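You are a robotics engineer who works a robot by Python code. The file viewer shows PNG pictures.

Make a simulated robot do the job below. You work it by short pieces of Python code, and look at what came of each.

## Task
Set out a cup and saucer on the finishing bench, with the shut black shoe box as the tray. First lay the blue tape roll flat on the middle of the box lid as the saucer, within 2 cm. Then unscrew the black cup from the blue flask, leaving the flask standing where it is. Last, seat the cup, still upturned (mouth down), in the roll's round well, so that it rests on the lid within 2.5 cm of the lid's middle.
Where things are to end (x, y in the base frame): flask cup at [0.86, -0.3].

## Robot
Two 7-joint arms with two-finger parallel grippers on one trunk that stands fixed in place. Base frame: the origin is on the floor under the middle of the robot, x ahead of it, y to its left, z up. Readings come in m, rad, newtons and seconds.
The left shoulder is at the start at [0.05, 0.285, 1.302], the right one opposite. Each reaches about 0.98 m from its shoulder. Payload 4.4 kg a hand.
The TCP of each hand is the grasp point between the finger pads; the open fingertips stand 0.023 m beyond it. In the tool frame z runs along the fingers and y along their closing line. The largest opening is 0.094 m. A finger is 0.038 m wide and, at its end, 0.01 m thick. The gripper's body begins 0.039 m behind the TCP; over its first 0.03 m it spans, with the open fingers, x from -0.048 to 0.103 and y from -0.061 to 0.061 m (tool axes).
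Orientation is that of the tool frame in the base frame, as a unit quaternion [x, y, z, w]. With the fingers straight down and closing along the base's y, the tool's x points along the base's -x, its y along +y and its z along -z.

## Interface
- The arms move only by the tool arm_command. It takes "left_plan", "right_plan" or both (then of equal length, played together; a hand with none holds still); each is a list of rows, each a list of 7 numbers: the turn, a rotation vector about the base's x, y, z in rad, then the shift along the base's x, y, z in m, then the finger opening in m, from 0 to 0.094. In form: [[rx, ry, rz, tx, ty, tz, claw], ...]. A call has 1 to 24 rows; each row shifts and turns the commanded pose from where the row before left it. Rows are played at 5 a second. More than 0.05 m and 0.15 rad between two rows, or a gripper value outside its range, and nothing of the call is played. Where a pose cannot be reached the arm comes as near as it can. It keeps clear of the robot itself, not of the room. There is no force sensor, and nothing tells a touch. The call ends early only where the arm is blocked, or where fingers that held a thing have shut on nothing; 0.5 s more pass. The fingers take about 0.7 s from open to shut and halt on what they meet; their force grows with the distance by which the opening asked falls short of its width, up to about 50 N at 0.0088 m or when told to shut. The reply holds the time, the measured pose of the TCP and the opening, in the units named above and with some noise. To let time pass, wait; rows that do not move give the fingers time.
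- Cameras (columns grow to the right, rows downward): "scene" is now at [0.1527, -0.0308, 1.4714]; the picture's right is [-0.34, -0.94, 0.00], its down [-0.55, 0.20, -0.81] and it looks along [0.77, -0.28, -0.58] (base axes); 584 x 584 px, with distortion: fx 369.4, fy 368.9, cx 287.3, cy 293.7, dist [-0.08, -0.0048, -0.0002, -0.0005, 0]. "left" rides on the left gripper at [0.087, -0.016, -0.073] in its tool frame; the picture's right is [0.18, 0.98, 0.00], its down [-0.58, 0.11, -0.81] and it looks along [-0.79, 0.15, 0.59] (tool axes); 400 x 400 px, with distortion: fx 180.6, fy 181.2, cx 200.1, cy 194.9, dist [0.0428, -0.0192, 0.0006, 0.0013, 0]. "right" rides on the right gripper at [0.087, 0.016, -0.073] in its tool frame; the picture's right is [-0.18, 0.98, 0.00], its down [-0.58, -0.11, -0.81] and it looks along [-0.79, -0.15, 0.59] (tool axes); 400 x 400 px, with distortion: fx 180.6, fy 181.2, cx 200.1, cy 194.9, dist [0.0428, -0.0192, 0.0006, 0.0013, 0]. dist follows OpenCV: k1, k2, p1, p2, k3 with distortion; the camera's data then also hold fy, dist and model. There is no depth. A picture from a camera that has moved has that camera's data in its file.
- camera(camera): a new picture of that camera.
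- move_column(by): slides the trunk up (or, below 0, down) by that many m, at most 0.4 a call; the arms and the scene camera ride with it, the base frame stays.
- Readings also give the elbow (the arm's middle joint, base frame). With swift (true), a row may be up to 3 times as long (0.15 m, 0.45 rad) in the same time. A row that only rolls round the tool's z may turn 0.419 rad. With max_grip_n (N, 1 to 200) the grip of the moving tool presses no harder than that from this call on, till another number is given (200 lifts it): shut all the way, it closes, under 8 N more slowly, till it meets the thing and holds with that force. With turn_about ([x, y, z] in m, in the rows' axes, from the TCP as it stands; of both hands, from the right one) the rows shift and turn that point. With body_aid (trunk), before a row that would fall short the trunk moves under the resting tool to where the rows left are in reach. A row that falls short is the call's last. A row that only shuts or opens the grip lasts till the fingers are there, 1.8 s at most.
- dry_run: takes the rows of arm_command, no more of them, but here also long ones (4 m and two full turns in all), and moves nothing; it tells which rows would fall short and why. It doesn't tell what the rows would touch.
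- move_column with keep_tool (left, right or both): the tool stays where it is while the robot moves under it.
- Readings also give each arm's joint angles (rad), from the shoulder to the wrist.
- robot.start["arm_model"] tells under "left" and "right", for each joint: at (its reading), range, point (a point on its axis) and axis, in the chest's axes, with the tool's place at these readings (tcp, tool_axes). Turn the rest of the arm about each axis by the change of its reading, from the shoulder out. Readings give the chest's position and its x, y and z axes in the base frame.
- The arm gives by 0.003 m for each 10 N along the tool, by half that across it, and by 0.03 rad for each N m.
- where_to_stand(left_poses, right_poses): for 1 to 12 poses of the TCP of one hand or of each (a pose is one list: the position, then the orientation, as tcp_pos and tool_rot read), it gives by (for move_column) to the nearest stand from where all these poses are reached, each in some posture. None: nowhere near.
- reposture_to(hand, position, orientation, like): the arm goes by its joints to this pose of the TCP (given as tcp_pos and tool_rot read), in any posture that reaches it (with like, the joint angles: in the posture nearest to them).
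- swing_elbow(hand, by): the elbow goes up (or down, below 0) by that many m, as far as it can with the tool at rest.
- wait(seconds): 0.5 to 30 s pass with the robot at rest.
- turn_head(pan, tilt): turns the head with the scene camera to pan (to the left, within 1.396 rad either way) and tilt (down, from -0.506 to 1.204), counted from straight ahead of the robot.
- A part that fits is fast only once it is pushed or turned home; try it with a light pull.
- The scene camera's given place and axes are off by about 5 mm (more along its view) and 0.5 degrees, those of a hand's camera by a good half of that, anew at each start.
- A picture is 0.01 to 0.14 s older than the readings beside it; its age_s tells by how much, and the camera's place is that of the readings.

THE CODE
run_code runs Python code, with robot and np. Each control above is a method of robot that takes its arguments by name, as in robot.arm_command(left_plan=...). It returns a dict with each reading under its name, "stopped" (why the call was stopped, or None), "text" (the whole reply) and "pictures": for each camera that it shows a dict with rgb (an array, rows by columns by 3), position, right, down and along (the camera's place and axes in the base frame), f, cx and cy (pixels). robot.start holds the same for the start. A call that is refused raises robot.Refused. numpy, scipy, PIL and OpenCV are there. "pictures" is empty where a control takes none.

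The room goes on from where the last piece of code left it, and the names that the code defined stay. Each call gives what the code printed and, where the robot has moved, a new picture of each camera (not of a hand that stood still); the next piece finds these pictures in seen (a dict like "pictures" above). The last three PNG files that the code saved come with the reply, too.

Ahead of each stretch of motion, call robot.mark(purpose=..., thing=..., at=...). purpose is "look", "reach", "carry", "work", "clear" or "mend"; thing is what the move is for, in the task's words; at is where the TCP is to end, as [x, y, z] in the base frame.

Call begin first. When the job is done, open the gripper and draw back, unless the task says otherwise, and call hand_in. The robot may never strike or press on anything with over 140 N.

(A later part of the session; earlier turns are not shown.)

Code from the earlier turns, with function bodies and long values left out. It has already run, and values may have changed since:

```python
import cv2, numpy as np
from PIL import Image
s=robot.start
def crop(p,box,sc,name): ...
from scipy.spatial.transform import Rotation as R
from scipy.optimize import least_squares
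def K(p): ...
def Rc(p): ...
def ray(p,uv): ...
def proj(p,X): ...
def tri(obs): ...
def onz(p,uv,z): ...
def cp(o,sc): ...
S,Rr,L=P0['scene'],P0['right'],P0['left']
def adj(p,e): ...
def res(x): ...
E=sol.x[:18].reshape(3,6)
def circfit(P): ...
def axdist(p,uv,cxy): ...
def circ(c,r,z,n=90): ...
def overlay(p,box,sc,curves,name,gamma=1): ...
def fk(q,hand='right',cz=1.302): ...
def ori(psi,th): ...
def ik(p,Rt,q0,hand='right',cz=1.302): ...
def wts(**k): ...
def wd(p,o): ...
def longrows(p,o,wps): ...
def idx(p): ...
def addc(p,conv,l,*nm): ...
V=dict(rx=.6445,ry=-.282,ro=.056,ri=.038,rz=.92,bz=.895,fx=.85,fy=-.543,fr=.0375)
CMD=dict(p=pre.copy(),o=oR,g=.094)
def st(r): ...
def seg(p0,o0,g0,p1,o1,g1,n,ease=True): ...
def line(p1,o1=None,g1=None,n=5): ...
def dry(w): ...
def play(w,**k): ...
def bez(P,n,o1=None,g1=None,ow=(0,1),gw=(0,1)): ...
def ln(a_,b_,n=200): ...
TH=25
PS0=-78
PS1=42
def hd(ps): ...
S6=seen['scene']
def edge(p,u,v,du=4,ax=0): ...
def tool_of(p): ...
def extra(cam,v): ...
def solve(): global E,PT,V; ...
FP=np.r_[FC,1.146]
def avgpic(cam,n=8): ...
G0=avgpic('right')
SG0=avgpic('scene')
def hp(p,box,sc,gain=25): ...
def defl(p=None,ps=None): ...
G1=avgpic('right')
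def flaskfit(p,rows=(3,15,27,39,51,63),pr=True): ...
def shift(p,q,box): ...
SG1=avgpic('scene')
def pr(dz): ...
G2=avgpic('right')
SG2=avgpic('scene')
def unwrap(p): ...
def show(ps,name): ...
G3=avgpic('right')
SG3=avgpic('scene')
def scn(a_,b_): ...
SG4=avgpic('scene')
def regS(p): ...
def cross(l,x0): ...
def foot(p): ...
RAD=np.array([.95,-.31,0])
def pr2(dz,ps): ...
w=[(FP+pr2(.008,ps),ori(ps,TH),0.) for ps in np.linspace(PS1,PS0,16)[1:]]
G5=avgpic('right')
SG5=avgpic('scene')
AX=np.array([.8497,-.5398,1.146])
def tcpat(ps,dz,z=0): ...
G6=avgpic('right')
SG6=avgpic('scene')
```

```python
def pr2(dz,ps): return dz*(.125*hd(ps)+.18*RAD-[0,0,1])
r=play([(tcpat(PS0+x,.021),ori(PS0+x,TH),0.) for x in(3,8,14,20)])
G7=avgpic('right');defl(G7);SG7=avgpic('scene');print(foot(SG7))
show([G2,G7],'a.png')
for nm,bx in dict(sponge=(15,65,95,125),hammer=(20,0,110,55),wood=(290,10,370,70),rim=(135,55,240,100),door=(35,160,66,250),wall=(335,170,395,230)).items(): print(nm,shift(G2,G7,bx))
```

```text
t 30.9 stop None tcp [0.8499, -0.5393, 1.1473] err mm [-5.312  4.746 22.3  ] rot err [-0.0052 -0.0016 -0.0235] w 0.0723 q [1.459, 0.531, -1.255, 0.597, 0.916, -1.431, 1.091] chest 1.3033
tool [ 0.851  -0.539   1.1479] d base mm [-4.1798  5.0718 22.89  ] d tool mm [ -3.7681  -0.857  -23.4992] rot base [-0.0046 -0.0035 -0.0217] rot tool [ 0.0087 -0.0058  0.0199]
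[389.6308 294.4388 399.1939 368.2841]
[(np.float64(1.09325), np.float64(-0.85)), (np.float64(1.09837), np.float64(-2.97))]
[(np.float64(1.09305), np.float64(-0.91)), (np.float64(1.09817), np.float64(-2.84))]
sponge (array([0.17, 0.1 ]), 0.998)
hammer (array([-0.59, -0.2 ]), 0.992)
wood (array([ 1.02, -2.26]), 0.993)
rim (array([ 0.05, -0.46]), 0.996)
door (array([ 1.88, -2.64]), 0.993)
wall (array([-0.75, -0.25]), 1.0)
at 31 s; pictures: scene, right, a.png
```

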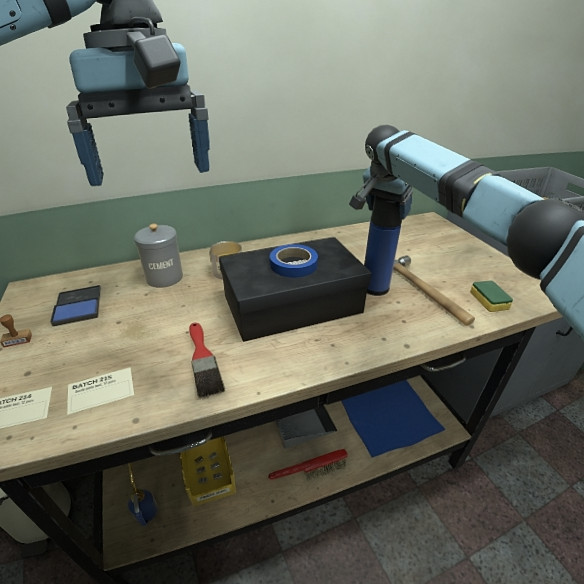

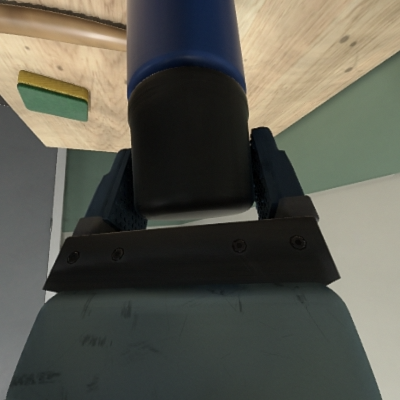

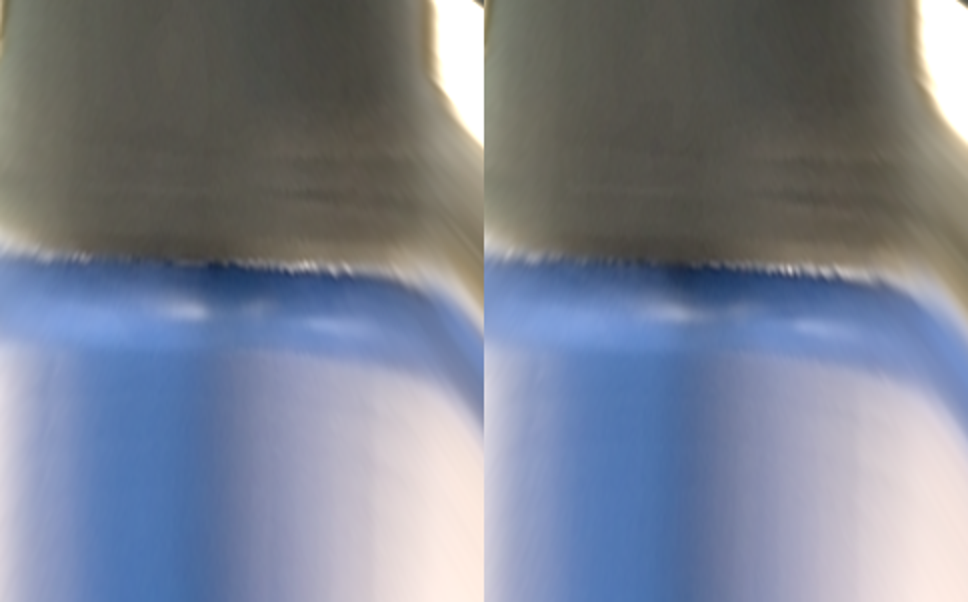

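```python
def pr2(dz,ps): return dz*(.125*hd(ps)+.17*RAD-[0,0,1])
off=tcpat(PS0+20,.021)-CMD['p'];AX=AX-off
r=play([(tcpat(PS0+20,dz),ori(PS0+20,TH),0.) for dz in(.025,.028,.030)])
G8=avgpic('right');defl(G8);SG8=avgpic('scene');print(foot(SG8))
show([G7,G8],'a.png')
```

```text
t 31.6 stop None tcp [0.85, -0.5392, 1.1473] err mm [-7.2616  6.2743 31.3   ] rot err [-0.0027 -0.0025 -0.0167] w 0.0723 q [1.459, 0.518, -1.251, 0.572, 0.915, -1.422, 1.077] chest 1.3017
tool [ 0.8497 -0.5385  1.1469] d base mm [-7.534   6.9822 30.8923] d tool mm [ -4.0708  -2.6892 -32.1876] rot base [-0.0051 -0.0049 -0.0172] rot tool [ 0.0059 -0.0069  0.0163]
[389.576  294.3426 399.1057 368.2016]
[(np.float64(1.09305), np.float64(-0.91)), (np.float64(1.09817), np.float64(-2.84))]
[(np.float64(1.09306), np.float64(-0.91)), (np.float64(1.09817), np.float64(-2.9))]
at 32 s; pictures: scene, a.png
```

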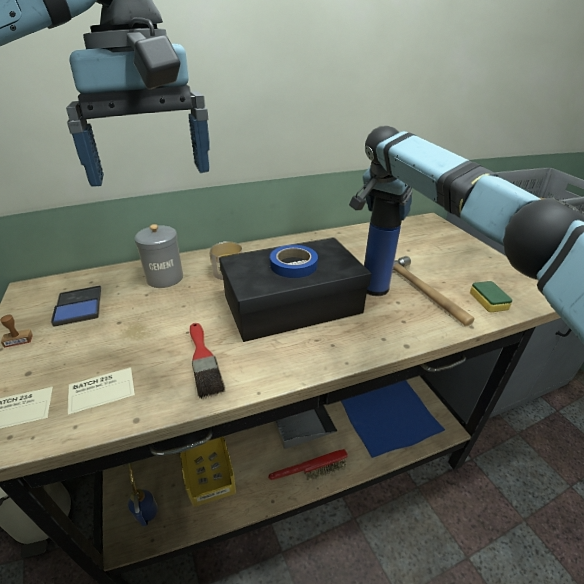

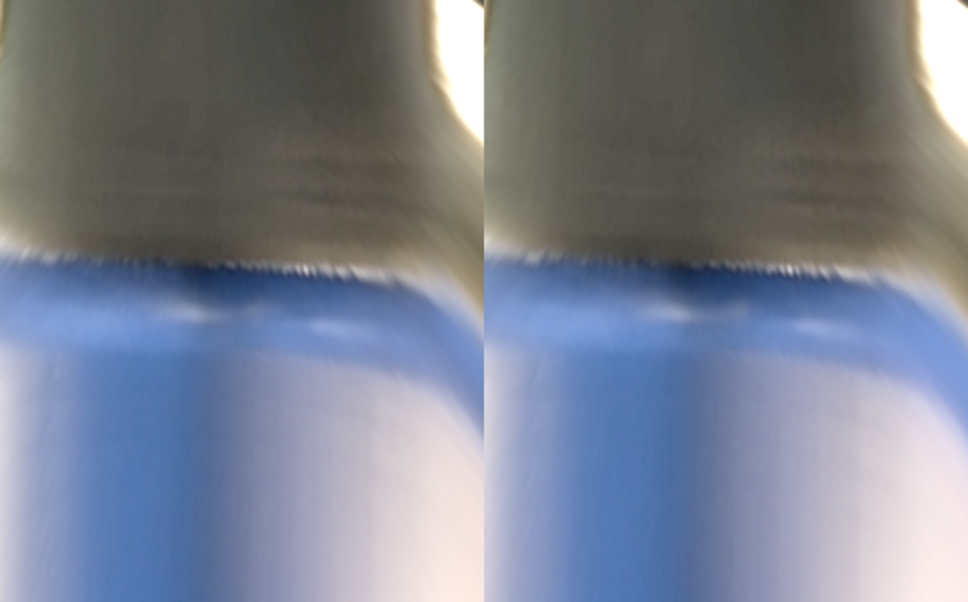

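```python
r=play([(tcpat(PS0+x,.030),ori(PS0+x,TH),0.) for x in(24,29,35,40)])
G9=avgpic('right');defl(G9);SG9=avgpic('scene');print(foot(SG9))
show([G8,G9,G3],'a.png')
```

```text
t 32.9 stop None tcp [0.8529, -0.5393, 1.1455] err mm [-5.5876  5.0705 29.5   ] rot err [-0.0044 -0.0052 -0.0225] w 0.0723 q [1.426, 0.592, -1.206, 0.684, 0.977, -1.335, 0.764] chest 1.3012
tool [ 0.8537 -0.5398  1.1461] d base mm [-4.8346  4.522  30.068 ] d tool mm [ -6.7313   0.5869 -30.0375] rot base [-0.0018 -0.0062 -0.0204] rot tool [ 0.0064 -0.006   0.0195]
[389.2764 294.1827 398.8634 367.9906]
[(np.float64(1.09306), np.float64(-0.91)), (np.float64(1.09817), np.float64(-2.9))]
[(np.float64(1.09316), np.float64(-1.23)), (np.float64(1.09815), np.float64(-3.19))]
[(np.float64(1.09336), np.float64(-1.42)), (np.float64(1.0981), np.float64(-3.27))]
at 33 s; pictures: scene, right, a.png
```

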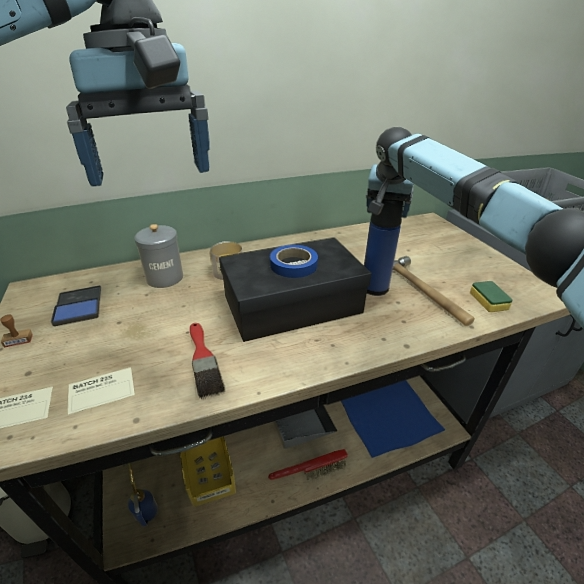

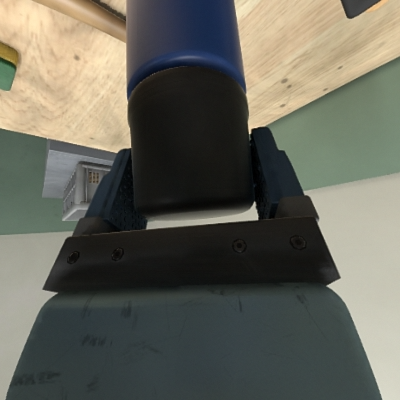

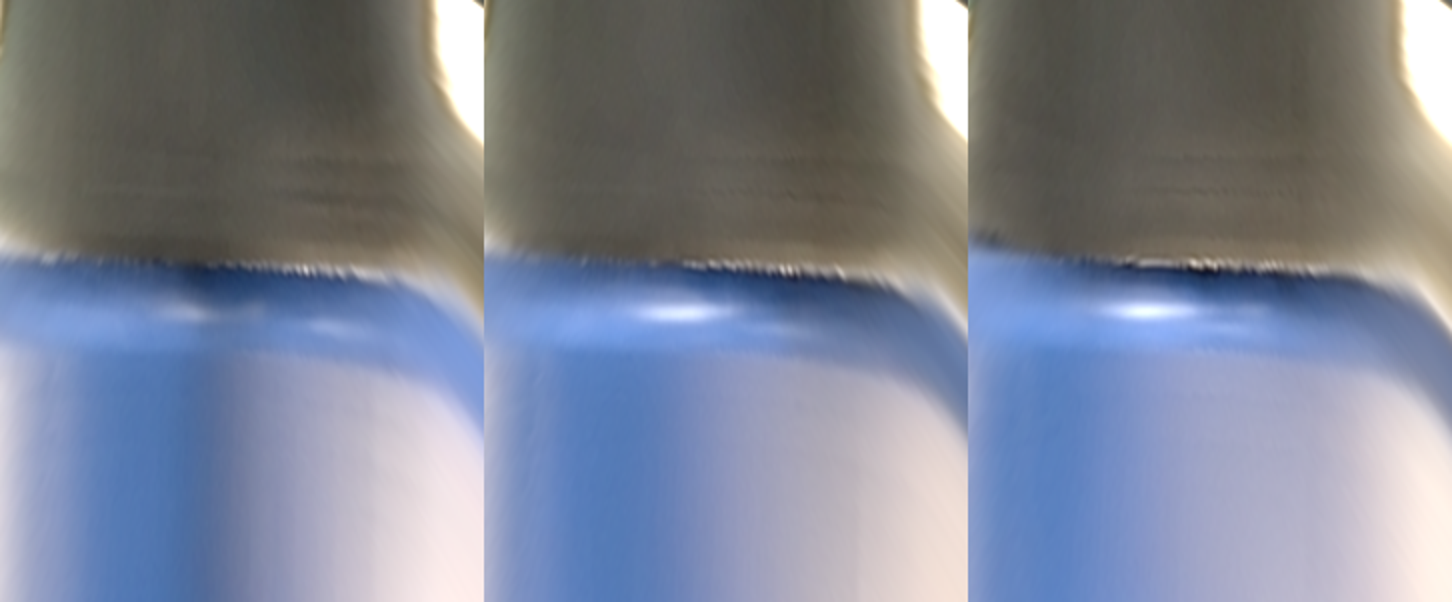

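```python
AX=AX-[.0015,0,0]
r=play([(tcpat(PS0+x,.030),ori(PS0+x,TH),0.) for x in(46,53,60)])
G10=avgpic('right');defl(G10);SG10=avgpic('scene');print(foot(SG10))
show([G3,G10],'a.png')
```

```text
t 33.9 stop None tcp [0.8512, -0.5378, 1.146] err mm [-6.562   5.1139 30.    ] rot err [-0.     -0.0074 -0.0251] w 0.0723 q [1.408, 0.646, -1.187, 0.74, 1.103, -1.262, 0.415] chest 1.3013
tool [ 0.853  -0.5388  1.1463] d base mm [-4.7141  4.1407 30.2855] d tool mm [ -7.5762   2.4813 -29.8835] rot base [-0.0021 -0.0083 -0.0245] rot tool [ 0.0098 -0.0085  0.0225]
[389.3717 294.3468 398.8424 367.9832]
[(np.float64(1.09336), np.float64(-1.42)), (np.float64(1.0981), np.float64(-3.27))]
[(np.float64(1.09322), np.float64(-1.43)), (np.float64(1.09803), np.float64(-3.2))]
at 34 s; pictures: scene, right, a.png
```

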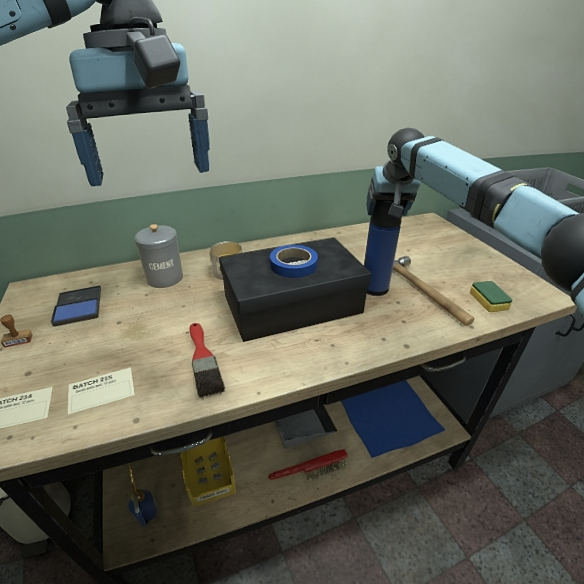

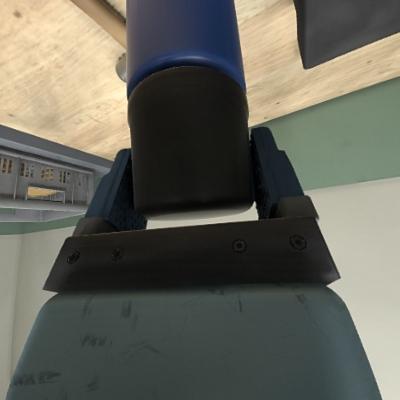

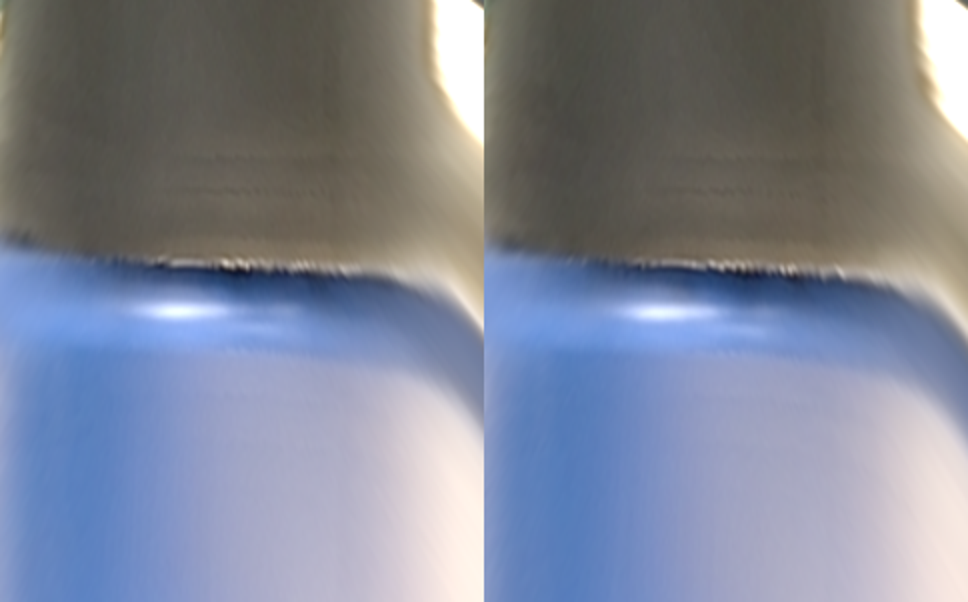

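```python
robot.mark(purpose='mend',thing='blue flask',at=AX.tolist())
r=play([(tcpat(-18,dz)+[.002*(1-dz/.03),.001*(1-dz/.03),0],ori(-18,TH),0.) for dz in(.02,.009,0)])
CL=dict(p=np.array(s['left_tcp_pos']),o=R.from_quat(s['left_tool_rot']),g=.094)
print(r['left_tcp_pos'],r['left_tool_rot'])
def bezL(*a_,**k):
    global CMD
    sv=CMD;CMD=CL
    try: return bez(*a_,**k)
    finally: CMD=sv
TMP=np.array([.67,-.37]);PL=-47
for nm,oL,zL in(('under',ori(PL,90),1.045),('top',ori(PL,90)*R.from_euler('z',180,degrees=True),.99)):
    gl=np.r_[TMP,zL]-.008*hd(PL);pl=gl-.11*hd(PL)
    wl=bezL([CL['p'],[.50,-.05,1.2],pl-.1*hd(PL),pl],20,oL,ow=(0,.9))
    print(nm,robot.dry_run(left_plan=longrows(CL['p'],CL['o'],wl+[(gl,oL,.094)]))['text'])
    q=np.array(s['left_joint angles'])
    for i,(p_,o_,_) in enumerate(wl+[(gl,oL,0)]):
        q,er=ik(p_,o_,q,'left')
        if i%4==0: print(p_,q,round(er,4),fk(q,'left')[2][3])
```

```text
t 35.0 stop None tcp [0.8508, -0.538, 1.1462] err mm [-0.5506  1.1741  0.2   ] rot err [-0.0004 -0.0045 -0.0024] w 0.0723 q [1.405, 0.67, -1.176, 0.796, 1.1, -1.276, 0.415] chest 1.3034
[0.5582, -0.027, 1.3786] [-0.001, 1.0, 0.0, 0.0]
under left hand would fall short: row 13, 14, 15, 16, 17, 18, 19, 20, 21 (row 13: joint 5 at its end (1 is at the shoulder); short by 0.023 m and 0.087 rad; another posture of the arm reaches the last pose; with body_aid the robot looks for a place from which the rows are in reach)
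[ 0.5544 -0.029   1.3672] [ 1.8763  0.1983 -1.4101  1.492  -1.3168  1.7787 -1.8121] 0.0 [0.4455 0.3484 1.4301]
[ 0.5359 -0.0482  1.2941] [ 1.7962  0.2578 -1.467   1.7589 -1.6233  1.5085 -1.7605] 0.0 [0.4504 0.3729 1.3959]
[ 0.5245 -0.0981  1.1959] [ 1.6519  0.2313 -1.6232  1.9377 -2.2466  1.2222 -1.6061] 0.0 [0.4622 0.3618 1.3345]
[ 0.5335 -0.1733  1.1063] [ 2.0456 -0.2307 -2.3119  1.8156 -2.8423  0.9154 -0.6666] 0.005 [0.4168 0.1745 1.4754]
[ 0.564  -0.2488  1.0536] [ 1.8731 -0.3814 -2.3169  1.5234 -2.8423  0.963  -0.8543] 0.0195 [0.421  0.115  1.4035]
[ 0.6645 -0.3641  1.045 ] [ 0.8237 -0.3814 -0.9869  0.8508 -2.8423  0.0736 -2.9461] 0.0181 [0.339  0.1132 1.0494]
top left hand would fall short: row 21 (row 21: the arm would meet the robot's body; short by 0.016 m and 0.0 rad; the last pose is in reach with the trunk moved by -0.1 m; with body_aid the robot looks for a place from which the rows are in reach)
[ 0.5542 -0.0291  1.3663] [ 1.8609  0.201  -1.3982  1.474  -1.2706  1.7766 -1.7538] 0.0 [0.4472 0.3496 1.4242]
[ 0.5351 -0.0496  1.2862] [ 1.6662  0.3026 -1.3674  1.6576 -1.2964  1.4187 -1.378 ] 0.0 [0.4546 0.3915 1.3448]
[ 0.5245 -0.0993  1.1767] [ 1.3622  0.3613 -1.3888  1.8156 -1.6264  0.8382 -0.8497] 0.0 [0.442  0.4151 1.2227]
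[ 0.533  -0.1715  1.0715] [ 0.767   0.1718 -1.1446  1.7405 -2.5046  0.5494 -0.2082] 0.0 [0.3453 0.3389 1.0075]
[ 0.5625 -0.2464  1.0029] [ 0.2371 -0.3442 -0.679   1.4145 -2.8423  0.2652 -0.3975] 0.0 [0.157  0.1315 0.9254]
[ 0.6645 -0.3641  0.99  ] [ 1.0208 -0.3814 -1.5712  0.7028 -1.1156 -0.3901 -0.91  ] 0.0118 [0.376  0.1101 1.1021]
at 35 s; pictures: scene, left
```

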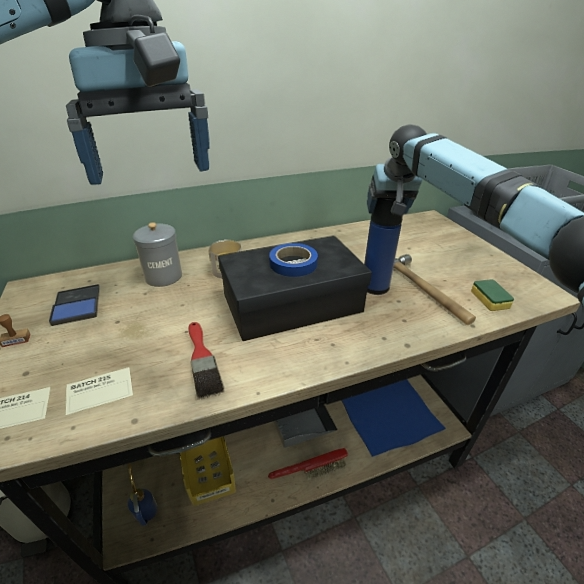

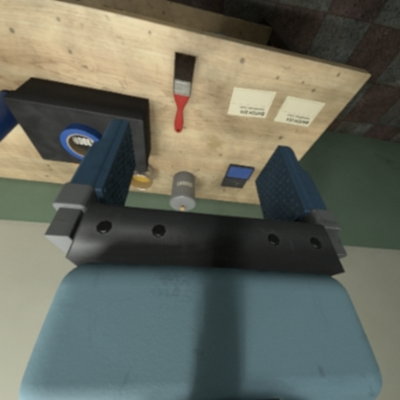

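```python
def plans(TMP,PL,zL,n=20):
    oL=ori(PL,90)*R.from_euler('z',180,degrees=True)
    gl=np.r_[TMP,zL]-.008*hd(PL);pl=gl-.10*hd(PL)
    wl=bezL([CL['p'],[.52,-.03,1.2],pl-.08*hd(PL)+[0,0,.01],pl],n,oL,ow=(0,.92))
    e_=np.r_[TMP,1.1455]+.0012*hd(PS0);p0=CMD['p']
    wr=bez([p0,p0+[0,0,.022],[.80,-.542,1.168],[.70,-.545,1.168],[.668,-.51,1.168],[e_[0],e_[1]-.06,1.168],e_+[0,0,.022],e_],n,ori(PS0,TH),ow=(.1,.9))
    return wl,wr,gl,oL
for TMP,PL,zL in(([.665,-.33],-45,1.0),([.665,-.30],-45,.995),([.665,-.30],-35,.995)):
    wl,wr,gl,oL=plans(np.array(TMP),PL,zL)
    print(TMP,PL,robot.dry_run(left_plan=longrows(CL['p'],CL['o'],wl+[(gl,oL,.094)]*3),right_plan=longrows(CMD['p'],CMD['o'],wr+[wr[-1],(wr[-1][0],ori(-30,TH),0),(wr[-1][0],ori(30,TH),0)]))['text'])
    q=np.array(s['left_joint angles']);qr=np.array(r['right_joint angles'])
    for i,(p_,o_,_) in enumerate(wl+[(gl,oL,0)]):
        q,er=ik(p_,o_,q,'left')
        if i%4==0 and i>8: print(p_,q,round(er,4),fk(q,'left')[2][3])
    for p_,o_,_ in wr: qr,er=ik(p_,o_,qr)
    print('R',qr,er)
print(np.array([x[0] for x in wr]))
```

```text
[0.665, -0.33] -45 every row is in reach
[ 0.5426 -0.1508  1.0855] [ 0.8147  0.221  -1.1491  1.7712 -2.4605  0.568  -0.2154] 0.0 [0.3567 0.3593 1.0241]
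[ 0.5652 -0.2197  1.0174] [ 0.2304 -0.308  -0.663   1.5025 -2.8423  0.3403 -0.4081] 0.0 [0.1559 0.146  0.9195]
[ 0.6593 -0.3243  1.    ] [ 0.66   -0.3814 -0.8341  0.8918 -2.8423  0.0263 -0.0397] 0.0098 [0.2963 0.1149 1.0066]
R [ 1.337   0.7136 -1.2568  1.5956  1.0166 -1.973   2.0939] 1.648044996188621e-09
[0.665, -0.3] -45 every row is in reach
[ 0.5422 -0.13    1.0842] [ 0.8103  0.2703 -1.1446  1.8058 -2.4317  0.5587 -0.2297] 0.0 [0.3525 0.3796 1.0256]
[ 0.5651 -0.1915  1.0129] [ 0.2401 -0.224  -0.6872  1.5579 -2.8423  0.343  -0.3312] 0.0 [0.1618 0.1794 0.9106]
[ 0.6593 -0.2943  0.995 ] [ 0.5759 -0.3814 -0.7356  0.9688 -2.8423  0.0592 -0.1643] 0.0032 [0.272  0.1162 0.9873]
R [ 1.3694  0.6673 -1.3042  1.5892  1.0491 -1.973   2.1511] 1.7616948199294069e-09
[0.665, -0.3] -35 every row is in reach
[ 0.5305 -0.1432  1.0851] [ 0.7031  0.194  -1.089   1.8459 -2.7643  0.6605 -0.0565] 0.0 [0.3258 0.3486 0.991 ]
[ 0.5504 -0.2078  1.0136] [ 0.0929 -0.3814 -0.584   1.5463 -2.8423  0.2684 -0.5823] 0.006 [0.1024 0.1185 0.9194]
[ 0.6584 -0.2954  0.995 ] [ 0.5411 -0.3814 -0.7008  0.9898 -2.8423  0.0267 -0.2137] 0.016 [0.2614 0.1167 0.9798]
R [ 1.3694  0.6673 -1.3042  1.5892  1.0491 -1.973   2.1511] 1.7616948199294069e-09
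[[ 0.849  -0.5393  1.1558]
 [ 0.8386 -0.5398  1.164 ]
 [ 0.8224 -0.5406  1.1673]
 [ 0.8032 -0.5415  1.168 ]
 [ 0.7817 -0.5423  1.168 ]
 [ 0.7583 -0.5428  1.168 ]
 [ 0.7335 -0.5419  1.168 ]
 [ 0.7079 -0.5377  1.168 ]
 [ 0.6856 -0.5238  1.168 ]
 [ 0.6746 -0.4992  1.168 ]
 [ 0.6701 -0.4724  1.168 ]
 [ 0.6679 -0.4457  1.168 ]
 [ 0.6667 -0.4198  1.168 ]
 [ 0.6661 -0.3949  1.1679]
 [ 0.6657 -0.3715  1.1679]
 [ 0.6655 -0.35    1.1677]
 [ 0.6654 -0.3308  1.1665]
 [ 0.6653 -0.3147  1.163 ]
 [ 0.6653 -0.3038  1.1552]
 [ 0.6652 -0.3012  1.1455]]
at 35 s; pictures: scene
```

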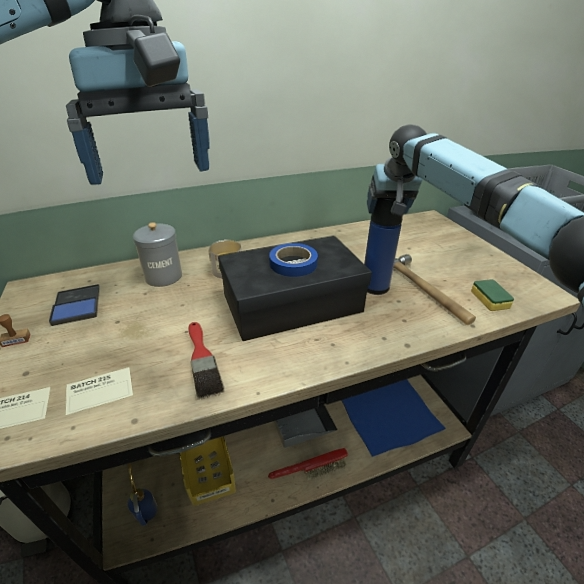

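```python
TMP=np.array([.665,-.31]);PL=-52;PS0=-60
wl,wr,gl,oL=plans(TMP,PL,.99,22);PS0=-78
t=robot.dry_run(left_plan=longrows(CL['p'],CL['o'],wl+[(gl,oL,.094)]*2),right_plan=longrows(CMD['p'],CMD['o'],wr+[wr[-1],(wr[-1][0],ori(30,TH),0)]))['text'];print(t)
def stL(r):
    o=R.from_quat(r['left_tool_rot'])
    print('L stop',r['stopped'],'tcp',r['left_tcp_pos'],'err mm',(np.array(r['left_tcp_pos'])-CL['p'])*1000,'rot err',(o*CL['o'].inv()).as_rotvec(),'w',r['left_gripper_width'],'q',r['left_joint angles'],r['left_elbow'])
def play2(wl=None,wr=None,**k):
    if wl: k['left_plan']=longrows(CL['p'],CL['o'],wl)
    if wr: k['right_plan']=longrows(CMD['p'],CMD['o'],wr)
    r=robot.arm_command(**k)
    if wl: CL.update(p=np.array(wl[-1][0],float),o=wl[-1][1],g=wl[-1][2])
    if wr: CMD.update(p=np.array(wr[-1][0],float),o=wr[-1][1],g=wr[-1][2])
    stL(r);st(r);return r
if t.startswith('every'):
    robot.mark(purpose='carry',thing='blue flask',at=wr[-1][0].tolist())
    r=play2(wl,wr)
```

```text
every row is in reach
Traceback (most recent call last):
  File "code41", line 17, in <module>
    r=play2(wl,wr)
  File "code41", line 11, in play2
    r=robot.arm_command(**k)
Refused: row 9 steps farther than a row can; nothing moved
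at 35 s; pictures: scene
```

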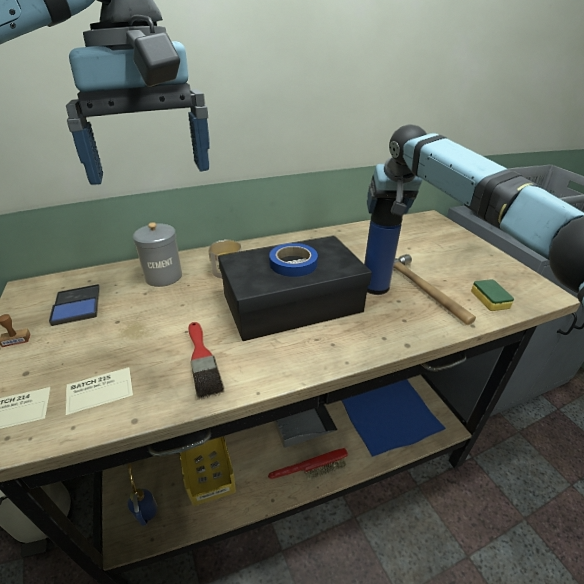

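```python
rv=(oL*CL['o'].inv()).as_rotvec();print(np.linalg.norm(rv))
wl=[(p_,R.from_rotvec(rv*min(1,(i+1)/19))*CL['o'],g_) for i,(p_,o_,g_) in enumerate(wl)]
t=robot.dry_run(left_plan=longrows(CL['p'],CL['o'],wl+[(gl,oL,.094)]*2),right_plan=longrows(CMD['p'],CMD['o'],wr+[wr[-1],(wr[-1][0],ori(30,TH),0)]))['text'];print(t)
if t.startswith('every'):
    robot.mark(purpose='carry',thing='blue flask',at=wr[-1][0].tolist())
    r=play2(wl,wr)
```

```text
2.5085849313508195
every row is in reach
L stop None tcp [0.599, -0.2254, 0.9893] err mm [ 0.4914 -0.5052 -0.7   ] rot err [ 0.0013 -0.0069  0.0018] w 0.094 q [0.435, -0.178, -0.813, 1.325, -2.601, 0.188, -0.339] [0.2351, 0.199, 0.9356]
t 40.5 stop None tcp [0.6621, -0.3073, 1.159] err mm [-3.5     3.7392 13.5   ] rot err [-0.0285  0.0067 -0.0113] w 0.0683 q [1.379, 0.714, -1.304, 1.656, 1.005, -1.901, 1.861] chest 1.3033
at 40 s; pictures: scene, right, left
```

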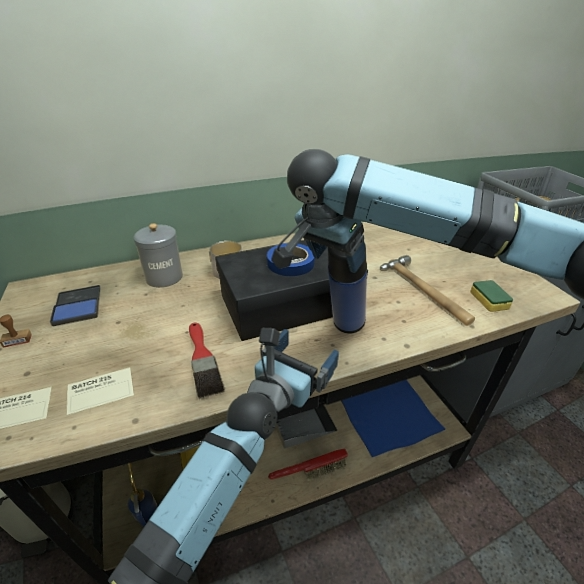

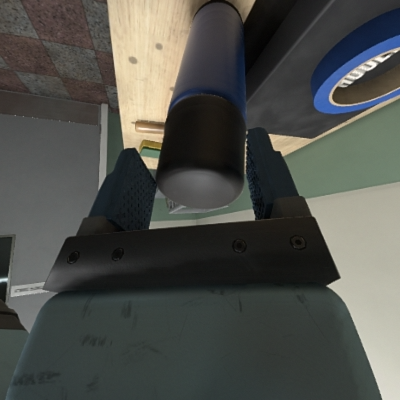

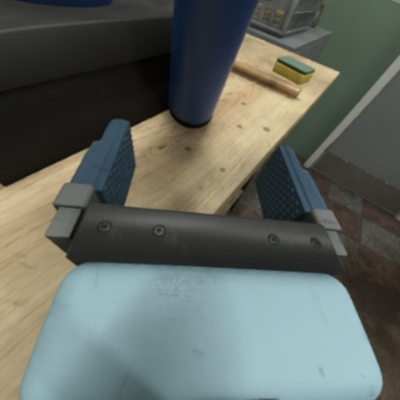

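```python
M_S=avgpic('scene');M_R=avgpic('right');M_L=avgpic('left');M_L['cam']=2
def gcrop(p,box,sc,name,gm=.6):
    im=Image.fromarray((255*(np.asarray(p['rgb'])/255.)**gm).astype(np.uint8)).crop(box);im.resize((im.width*sc,im.height*sc),Image.BICUBIC).save(name)
gcrop(M_S,(300,210,400,350),7,'a.png');gcrop(M_R,(110,0,310,240),4,'b.png');gcrop(M_L,(140,0,290,150),6,'c.png')
```

```text
at 40 s; pictures: a.png, b.png, c.png
```

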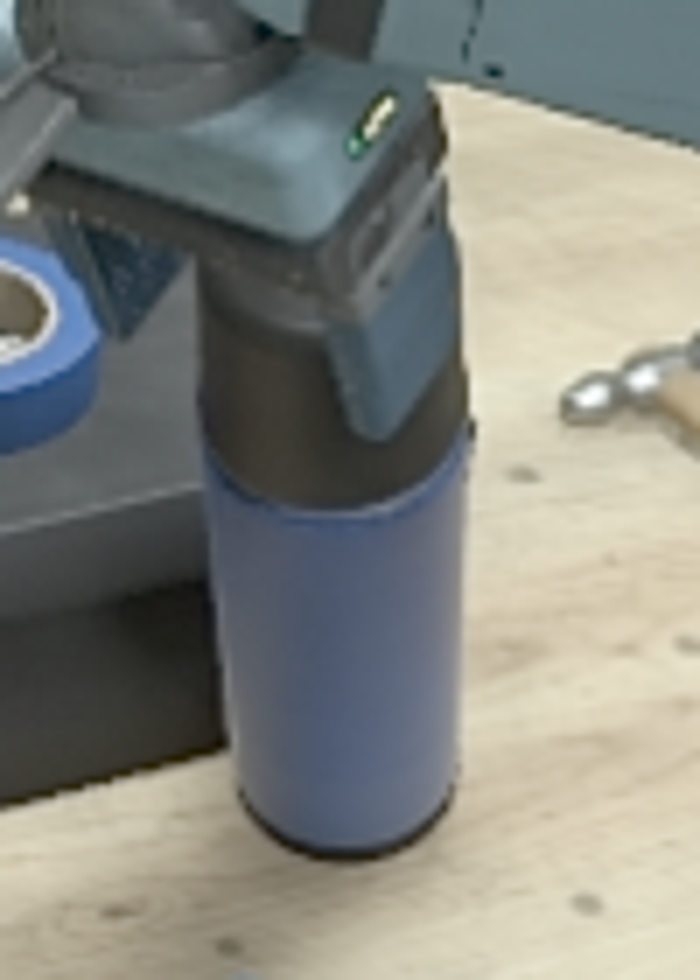

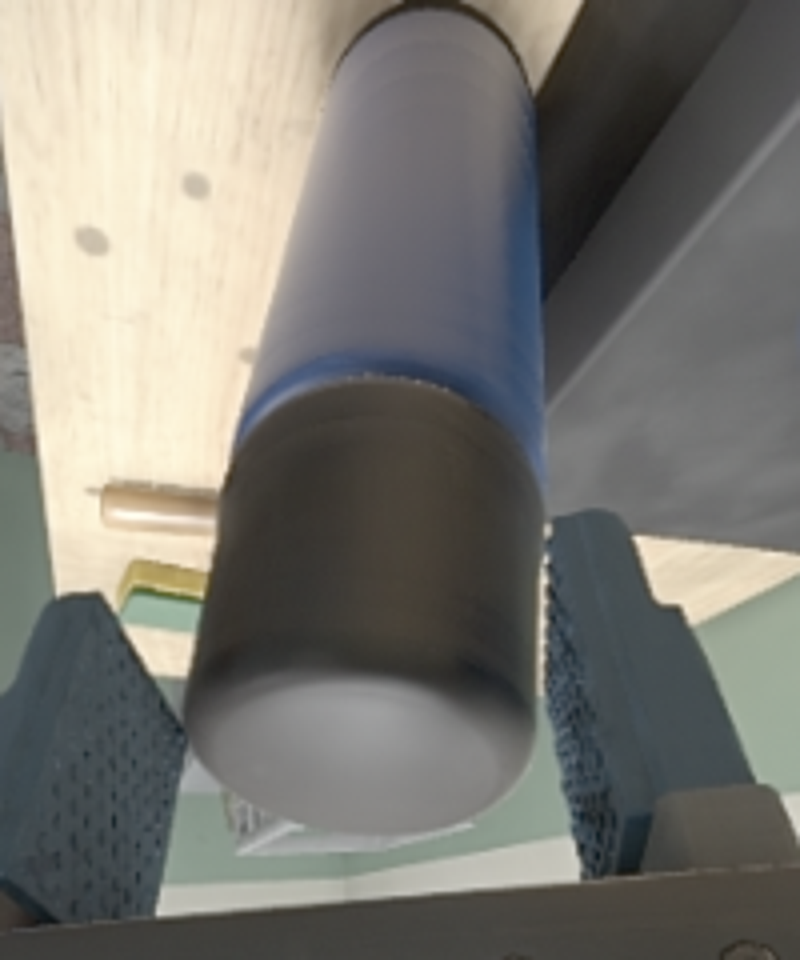

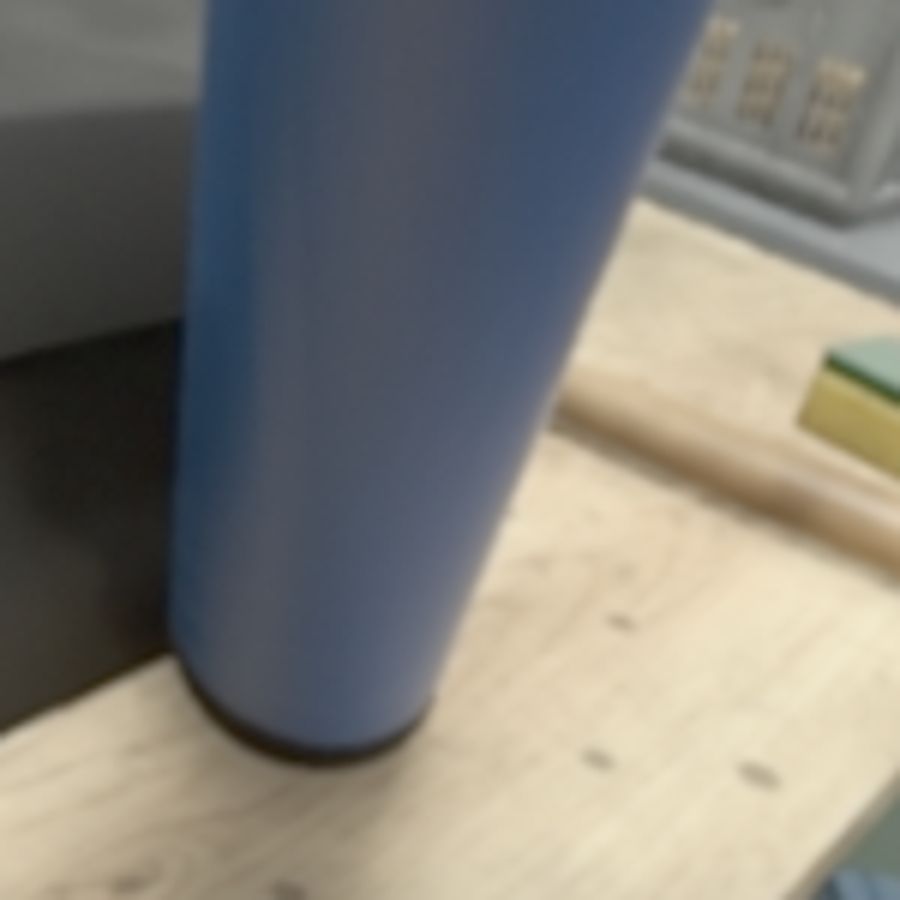

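```python
MSa,MRa,MLa=adj(M_S,E[0]),adj(M_R,E[1]),adj(M_L,E[2])
ca=cp((300,210),7);cb=cp((110,0),4);cc_=cp((140,0),6)
silh=[(MSa,ca(*u)) for u in[(202,470),(213,600),(230,760),(469,460),(465,600),(458,760)]]+[(MRa,cb(*u)) for u in[(325,105),(285,255),(240,420),(539,140),(543,300),(546,440)]]+[(MLa,cc_(*u)) for u in[(207,20),(186,300),(168,600),(700,20),(590,300),(452,640)]]
basep=[(MSa,ca(*u)) for u in[(240,805),(285,850),(350,863),(410,850),(455,800)]]+[(MRa,cb(*u)) for u in[(345,45),(390,8),(490,18),(525,70)]]+[(MLa,cc_(*u)) for u in[(185,685),(250,748),(320,768),(385,755),(430,712)]]
rimp=[(MSa,ca(*u)) for u in[(230,478),(280,503),(340,511),(400,497),(450,455)]]+[(MRa,cb(*u)) for u in[(250,430),(300,394),(370,376),(440,387),(500,420)]]
def fitflask(silh,rings,x0):
    def ax(x):
        u=np.array([x[3],x[4],1]);return x[:3],u/np.linalg.norm(u)
    def res(x):
        B,u=ax(x);r=[]
        for p,uv in silh:
            o,d_=ray(p,uv);n=np.cross(d_,u);r.append(abs((B-o)@n)/np.linalg.norm(n)-.0375)
        for l,hh,rr in rings:
            for p,uv in l:
                o,d_=ray(p,uv);C=B+u*hh;X=o+d_*((C-o)@u)/(d_@u);r.append((np.linalg.norm(X-C)-rr)*.6)
        return np.array(r)*1e3
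    so=least_squares(res,x0,loss='soft_l1');print(np.round(so.fun,1));return ax(so.x)
B,u=fitflask(silh,[(basep,.001,.0365),(rimp,.2005,.0368)],[.69,-.4,.91,-.1,.3])
print('base',B,'axis',u,'tilt',np.degrees(np.arccos(u[2])),'top',B+.264*u,'low z',B[2]-.0365*np.hypot(u[0],u[1]))
Rt,pt=tool_of(M_R);print('tcp',pt,'top in tool',Rt.T@(B+.264*u-pt),'axis in tool',Rt.T@u)
print('box',shift(regS(M_S),SG0,(215,250,250,335)),shift(regS(M_S),SG0,(420,270,480,330)))
NL,NR,FR=PT['lidNL'],PT['lidNR'],PT['lidFR'];FL=NL+FR-NR
overlay(MRa,(100,0,400,200),4,[ln(NL,NR),ln(NR,FR),ln(PT['botNL'],PT['botNR']),circ([V['r3x'],V['r3y']],V['ro'],V['r3z']),np.array([PT[k] for k in PT if k[:4]=='knot'])],'a.png',.6)
```

```text
[-0.1  0.5  0.2  1.1  1.5  1.3  1.7  0.7  0.3  0.1  0.1  0.1  1.4  2.2
  2.8 -3.2 -2.8 -3.2  0.6  0.6  0.4  1.6  2.   1.9  0.4 -0.5 -0.5 -0.4
 -3.2 -3.7 -2.6  0.   0.7  0.6  0.9  1.1  0.7 -0.1 -0.7 -0.6 -0.7 -0.4]
base [ 0.7416 -0.401   0.9079] axis [-0.2556  0.2541  0.9328] tilt 21.123085541241455 top [ 0.6742 -0.3339  1.1542] low z 0.8947447617543259
tcp [ 0.6609 -0.3056  1.1603] top in tool [-0.0252 -0.0021  0.0193] axis in tool [-0.1018 -0.1188 -0.9877]
box (array([2.65, 0.68]), 0.99) (array([0.11, 0.1 ]), 0.982)
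at 40 s; pictures: a.png
```

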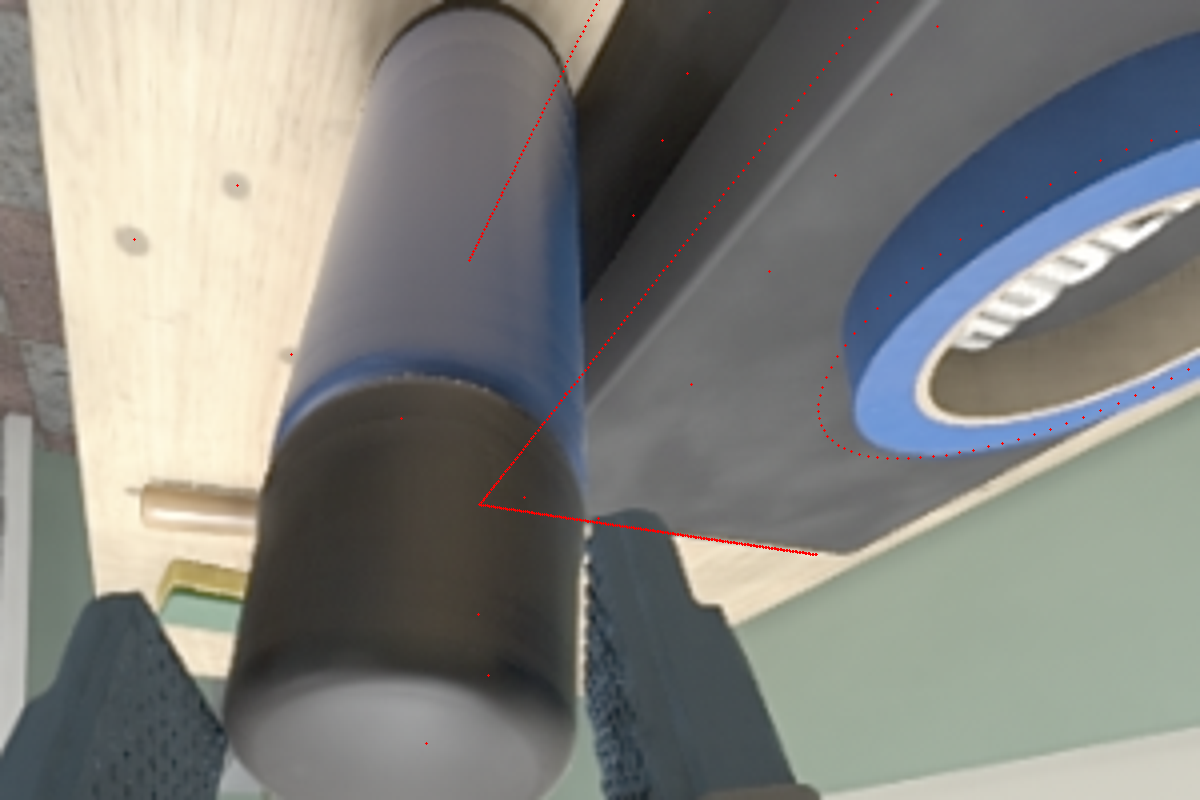

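```python
o4=cp((100,0),4)
print('lid front',[onz(MRa,o4(*x),1.015) for x in[(930,0),(800,155),(600,398)]],'FR',onz(MRa,o4(850,553),1.016))
print('foot front',[onz(MRa,o4(*x),.8975) for x in[(623,0),(580,90)]])
ld=np.r_[u[:2],0];ld/=np.linalg.norm(ld);tilt=np.arccos(u[2])
C=B+.036*(ld*np.cos(tilt)-np.array([0,0,1])*np.sin(tilt));C[2]=.8975
kax=np.cross(u,[0,0,1]);kax/=np.linalg.norm(kax);print(C,kax)
pm=(pt+np.array(r['right_tcp_pos']))/2;om=R.from_matrix(Rt)
pc0,oc0=CMD['p'].copy(),CMD['o'];dro=(oc0*om.inv()).as_rotvec()
def tip(ang,k):
    Q=R.from_rotvec(kax*np.radians(ang));return (C+Q.apply(pm+k*(pc0-pm)-C),Q*R.from_rotvec(k*dro)*om,0.)
w=[tip(a_,k_) for a_,k_ in zip((1,2.5,4.5,7,9.5,12,14,15.5,16.5),(1,1,1,.95,.9,.85,.8,.75,.7))]
print(np.array([x[0] for x in w]));dry(w+[tip(21,.5)])
q=np.array(r['right_joint angles'])
for p_,o_,_ in w+[tip(21,.5)]: q,er=ik(p_,o_,q)
print(q,er)
```

```text
lid front [array([ 0.7721, -0.2741,  1.015 ]), array([ 0.7731, -0.3058,  1.015 ]), array([ 0.776 , -0.3888,  1.015 ])] FR [ 0.9716 -0.4532  1.016 ]
foot front [array([ 0.7746, -0.3548,  0.8975]), array([ 0.7762, -0.3821,  0.8975])]
[ 0.7178 -0.3773  0.8975] [ 0.705   0.7092 -0.    ]
[[ 0.6687 -0.3141  1.1469]
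 [ 0.6733 -0.3187  1.1489]
 [ 0.6796 -0.3249  1.1513]
 [ 0.6873 -0.3326  1.1546]
 [ 0.6952 -0.3404  1.1574]
 [ 0.7032 -0.3483  1.1598]
 [ 0.7096 -0.3547  1.1614]
 [ 0.7144 -0.3595  1.1627]
 [ 0.7177 -0.3627  1.1637]]
every row is in reach
[ 1.4028  0.6697 -1.2034  1.2279  1.2545 -1.8726  1.5143] 2.9050038067563276e-08
at 40 s; pictures: scene
```

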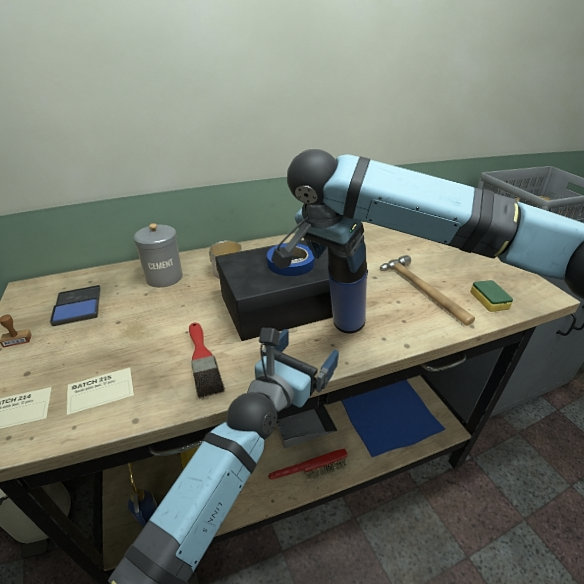

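```python
robot.mark(purpose='mend',thing='blue flask',at=w[-1][0].tolist())
r=play(w)
N_S=avgpic('scene',4);N_R=avgpic('right',4);N_L=avgpic('left',4);N_L['cam']=2
defl(N_R)
def fl_curves(B,u):
    e1=np.cross(u,[0,1,0]);e1/=np.linalg.norm(e1);e2=np.cross(u,e1);t=np.linspace(0,2*np.pi,70)[:,None]
    return [B+u*hh+rr*(np.cos(t)*e1+np.sin(t)*e2) for hh,rr in((.001,.0365),(.1,.0375),(.2005,.0368),(.259,.034))]
Q=R.from_rotvec(kax*np.radians(16.5));B2=C+Q.apply(B+[0,0,.002]-C);u2=Q.apply(u)
overlay(adj(N_S,E[0]),(300,200,400,350),6,fl_curves(B2,u2),'a.png',.6)
overlay(adj(N_R,E[1]),(110,0,310,240),4,fl_curves(B2,u2),'b.png',.6)
overlay(adj(N_L,E[2]),(140,0,290,150),5,fl_curves(B2,u2),'c.png',.6)
```

```text
t 42.6 stop None tcp [0.7163, -0.3616, 1.1739] err mm [-1.3733  1.0532 10.2361] rot err [-0.019   0.0065 -0.0017] w 0.0682 q [1.4, 0.686, -1.211, 1.335, 1.199, -1.885, 1.59] chest 1.3019
tool [ 0.7164 -0.3611  1.1756] d base mm [-1.3196  1.5727 11.9232] d tool mm [  0.0516  -1.3105 -12.0274] rot base [-0.0217  0.0014 -0.0028] rot tool [ 0.0128 -0.0177  0.0022]
at 43 s; pictures: scene, right, left, a.png, b.png, c.png
```

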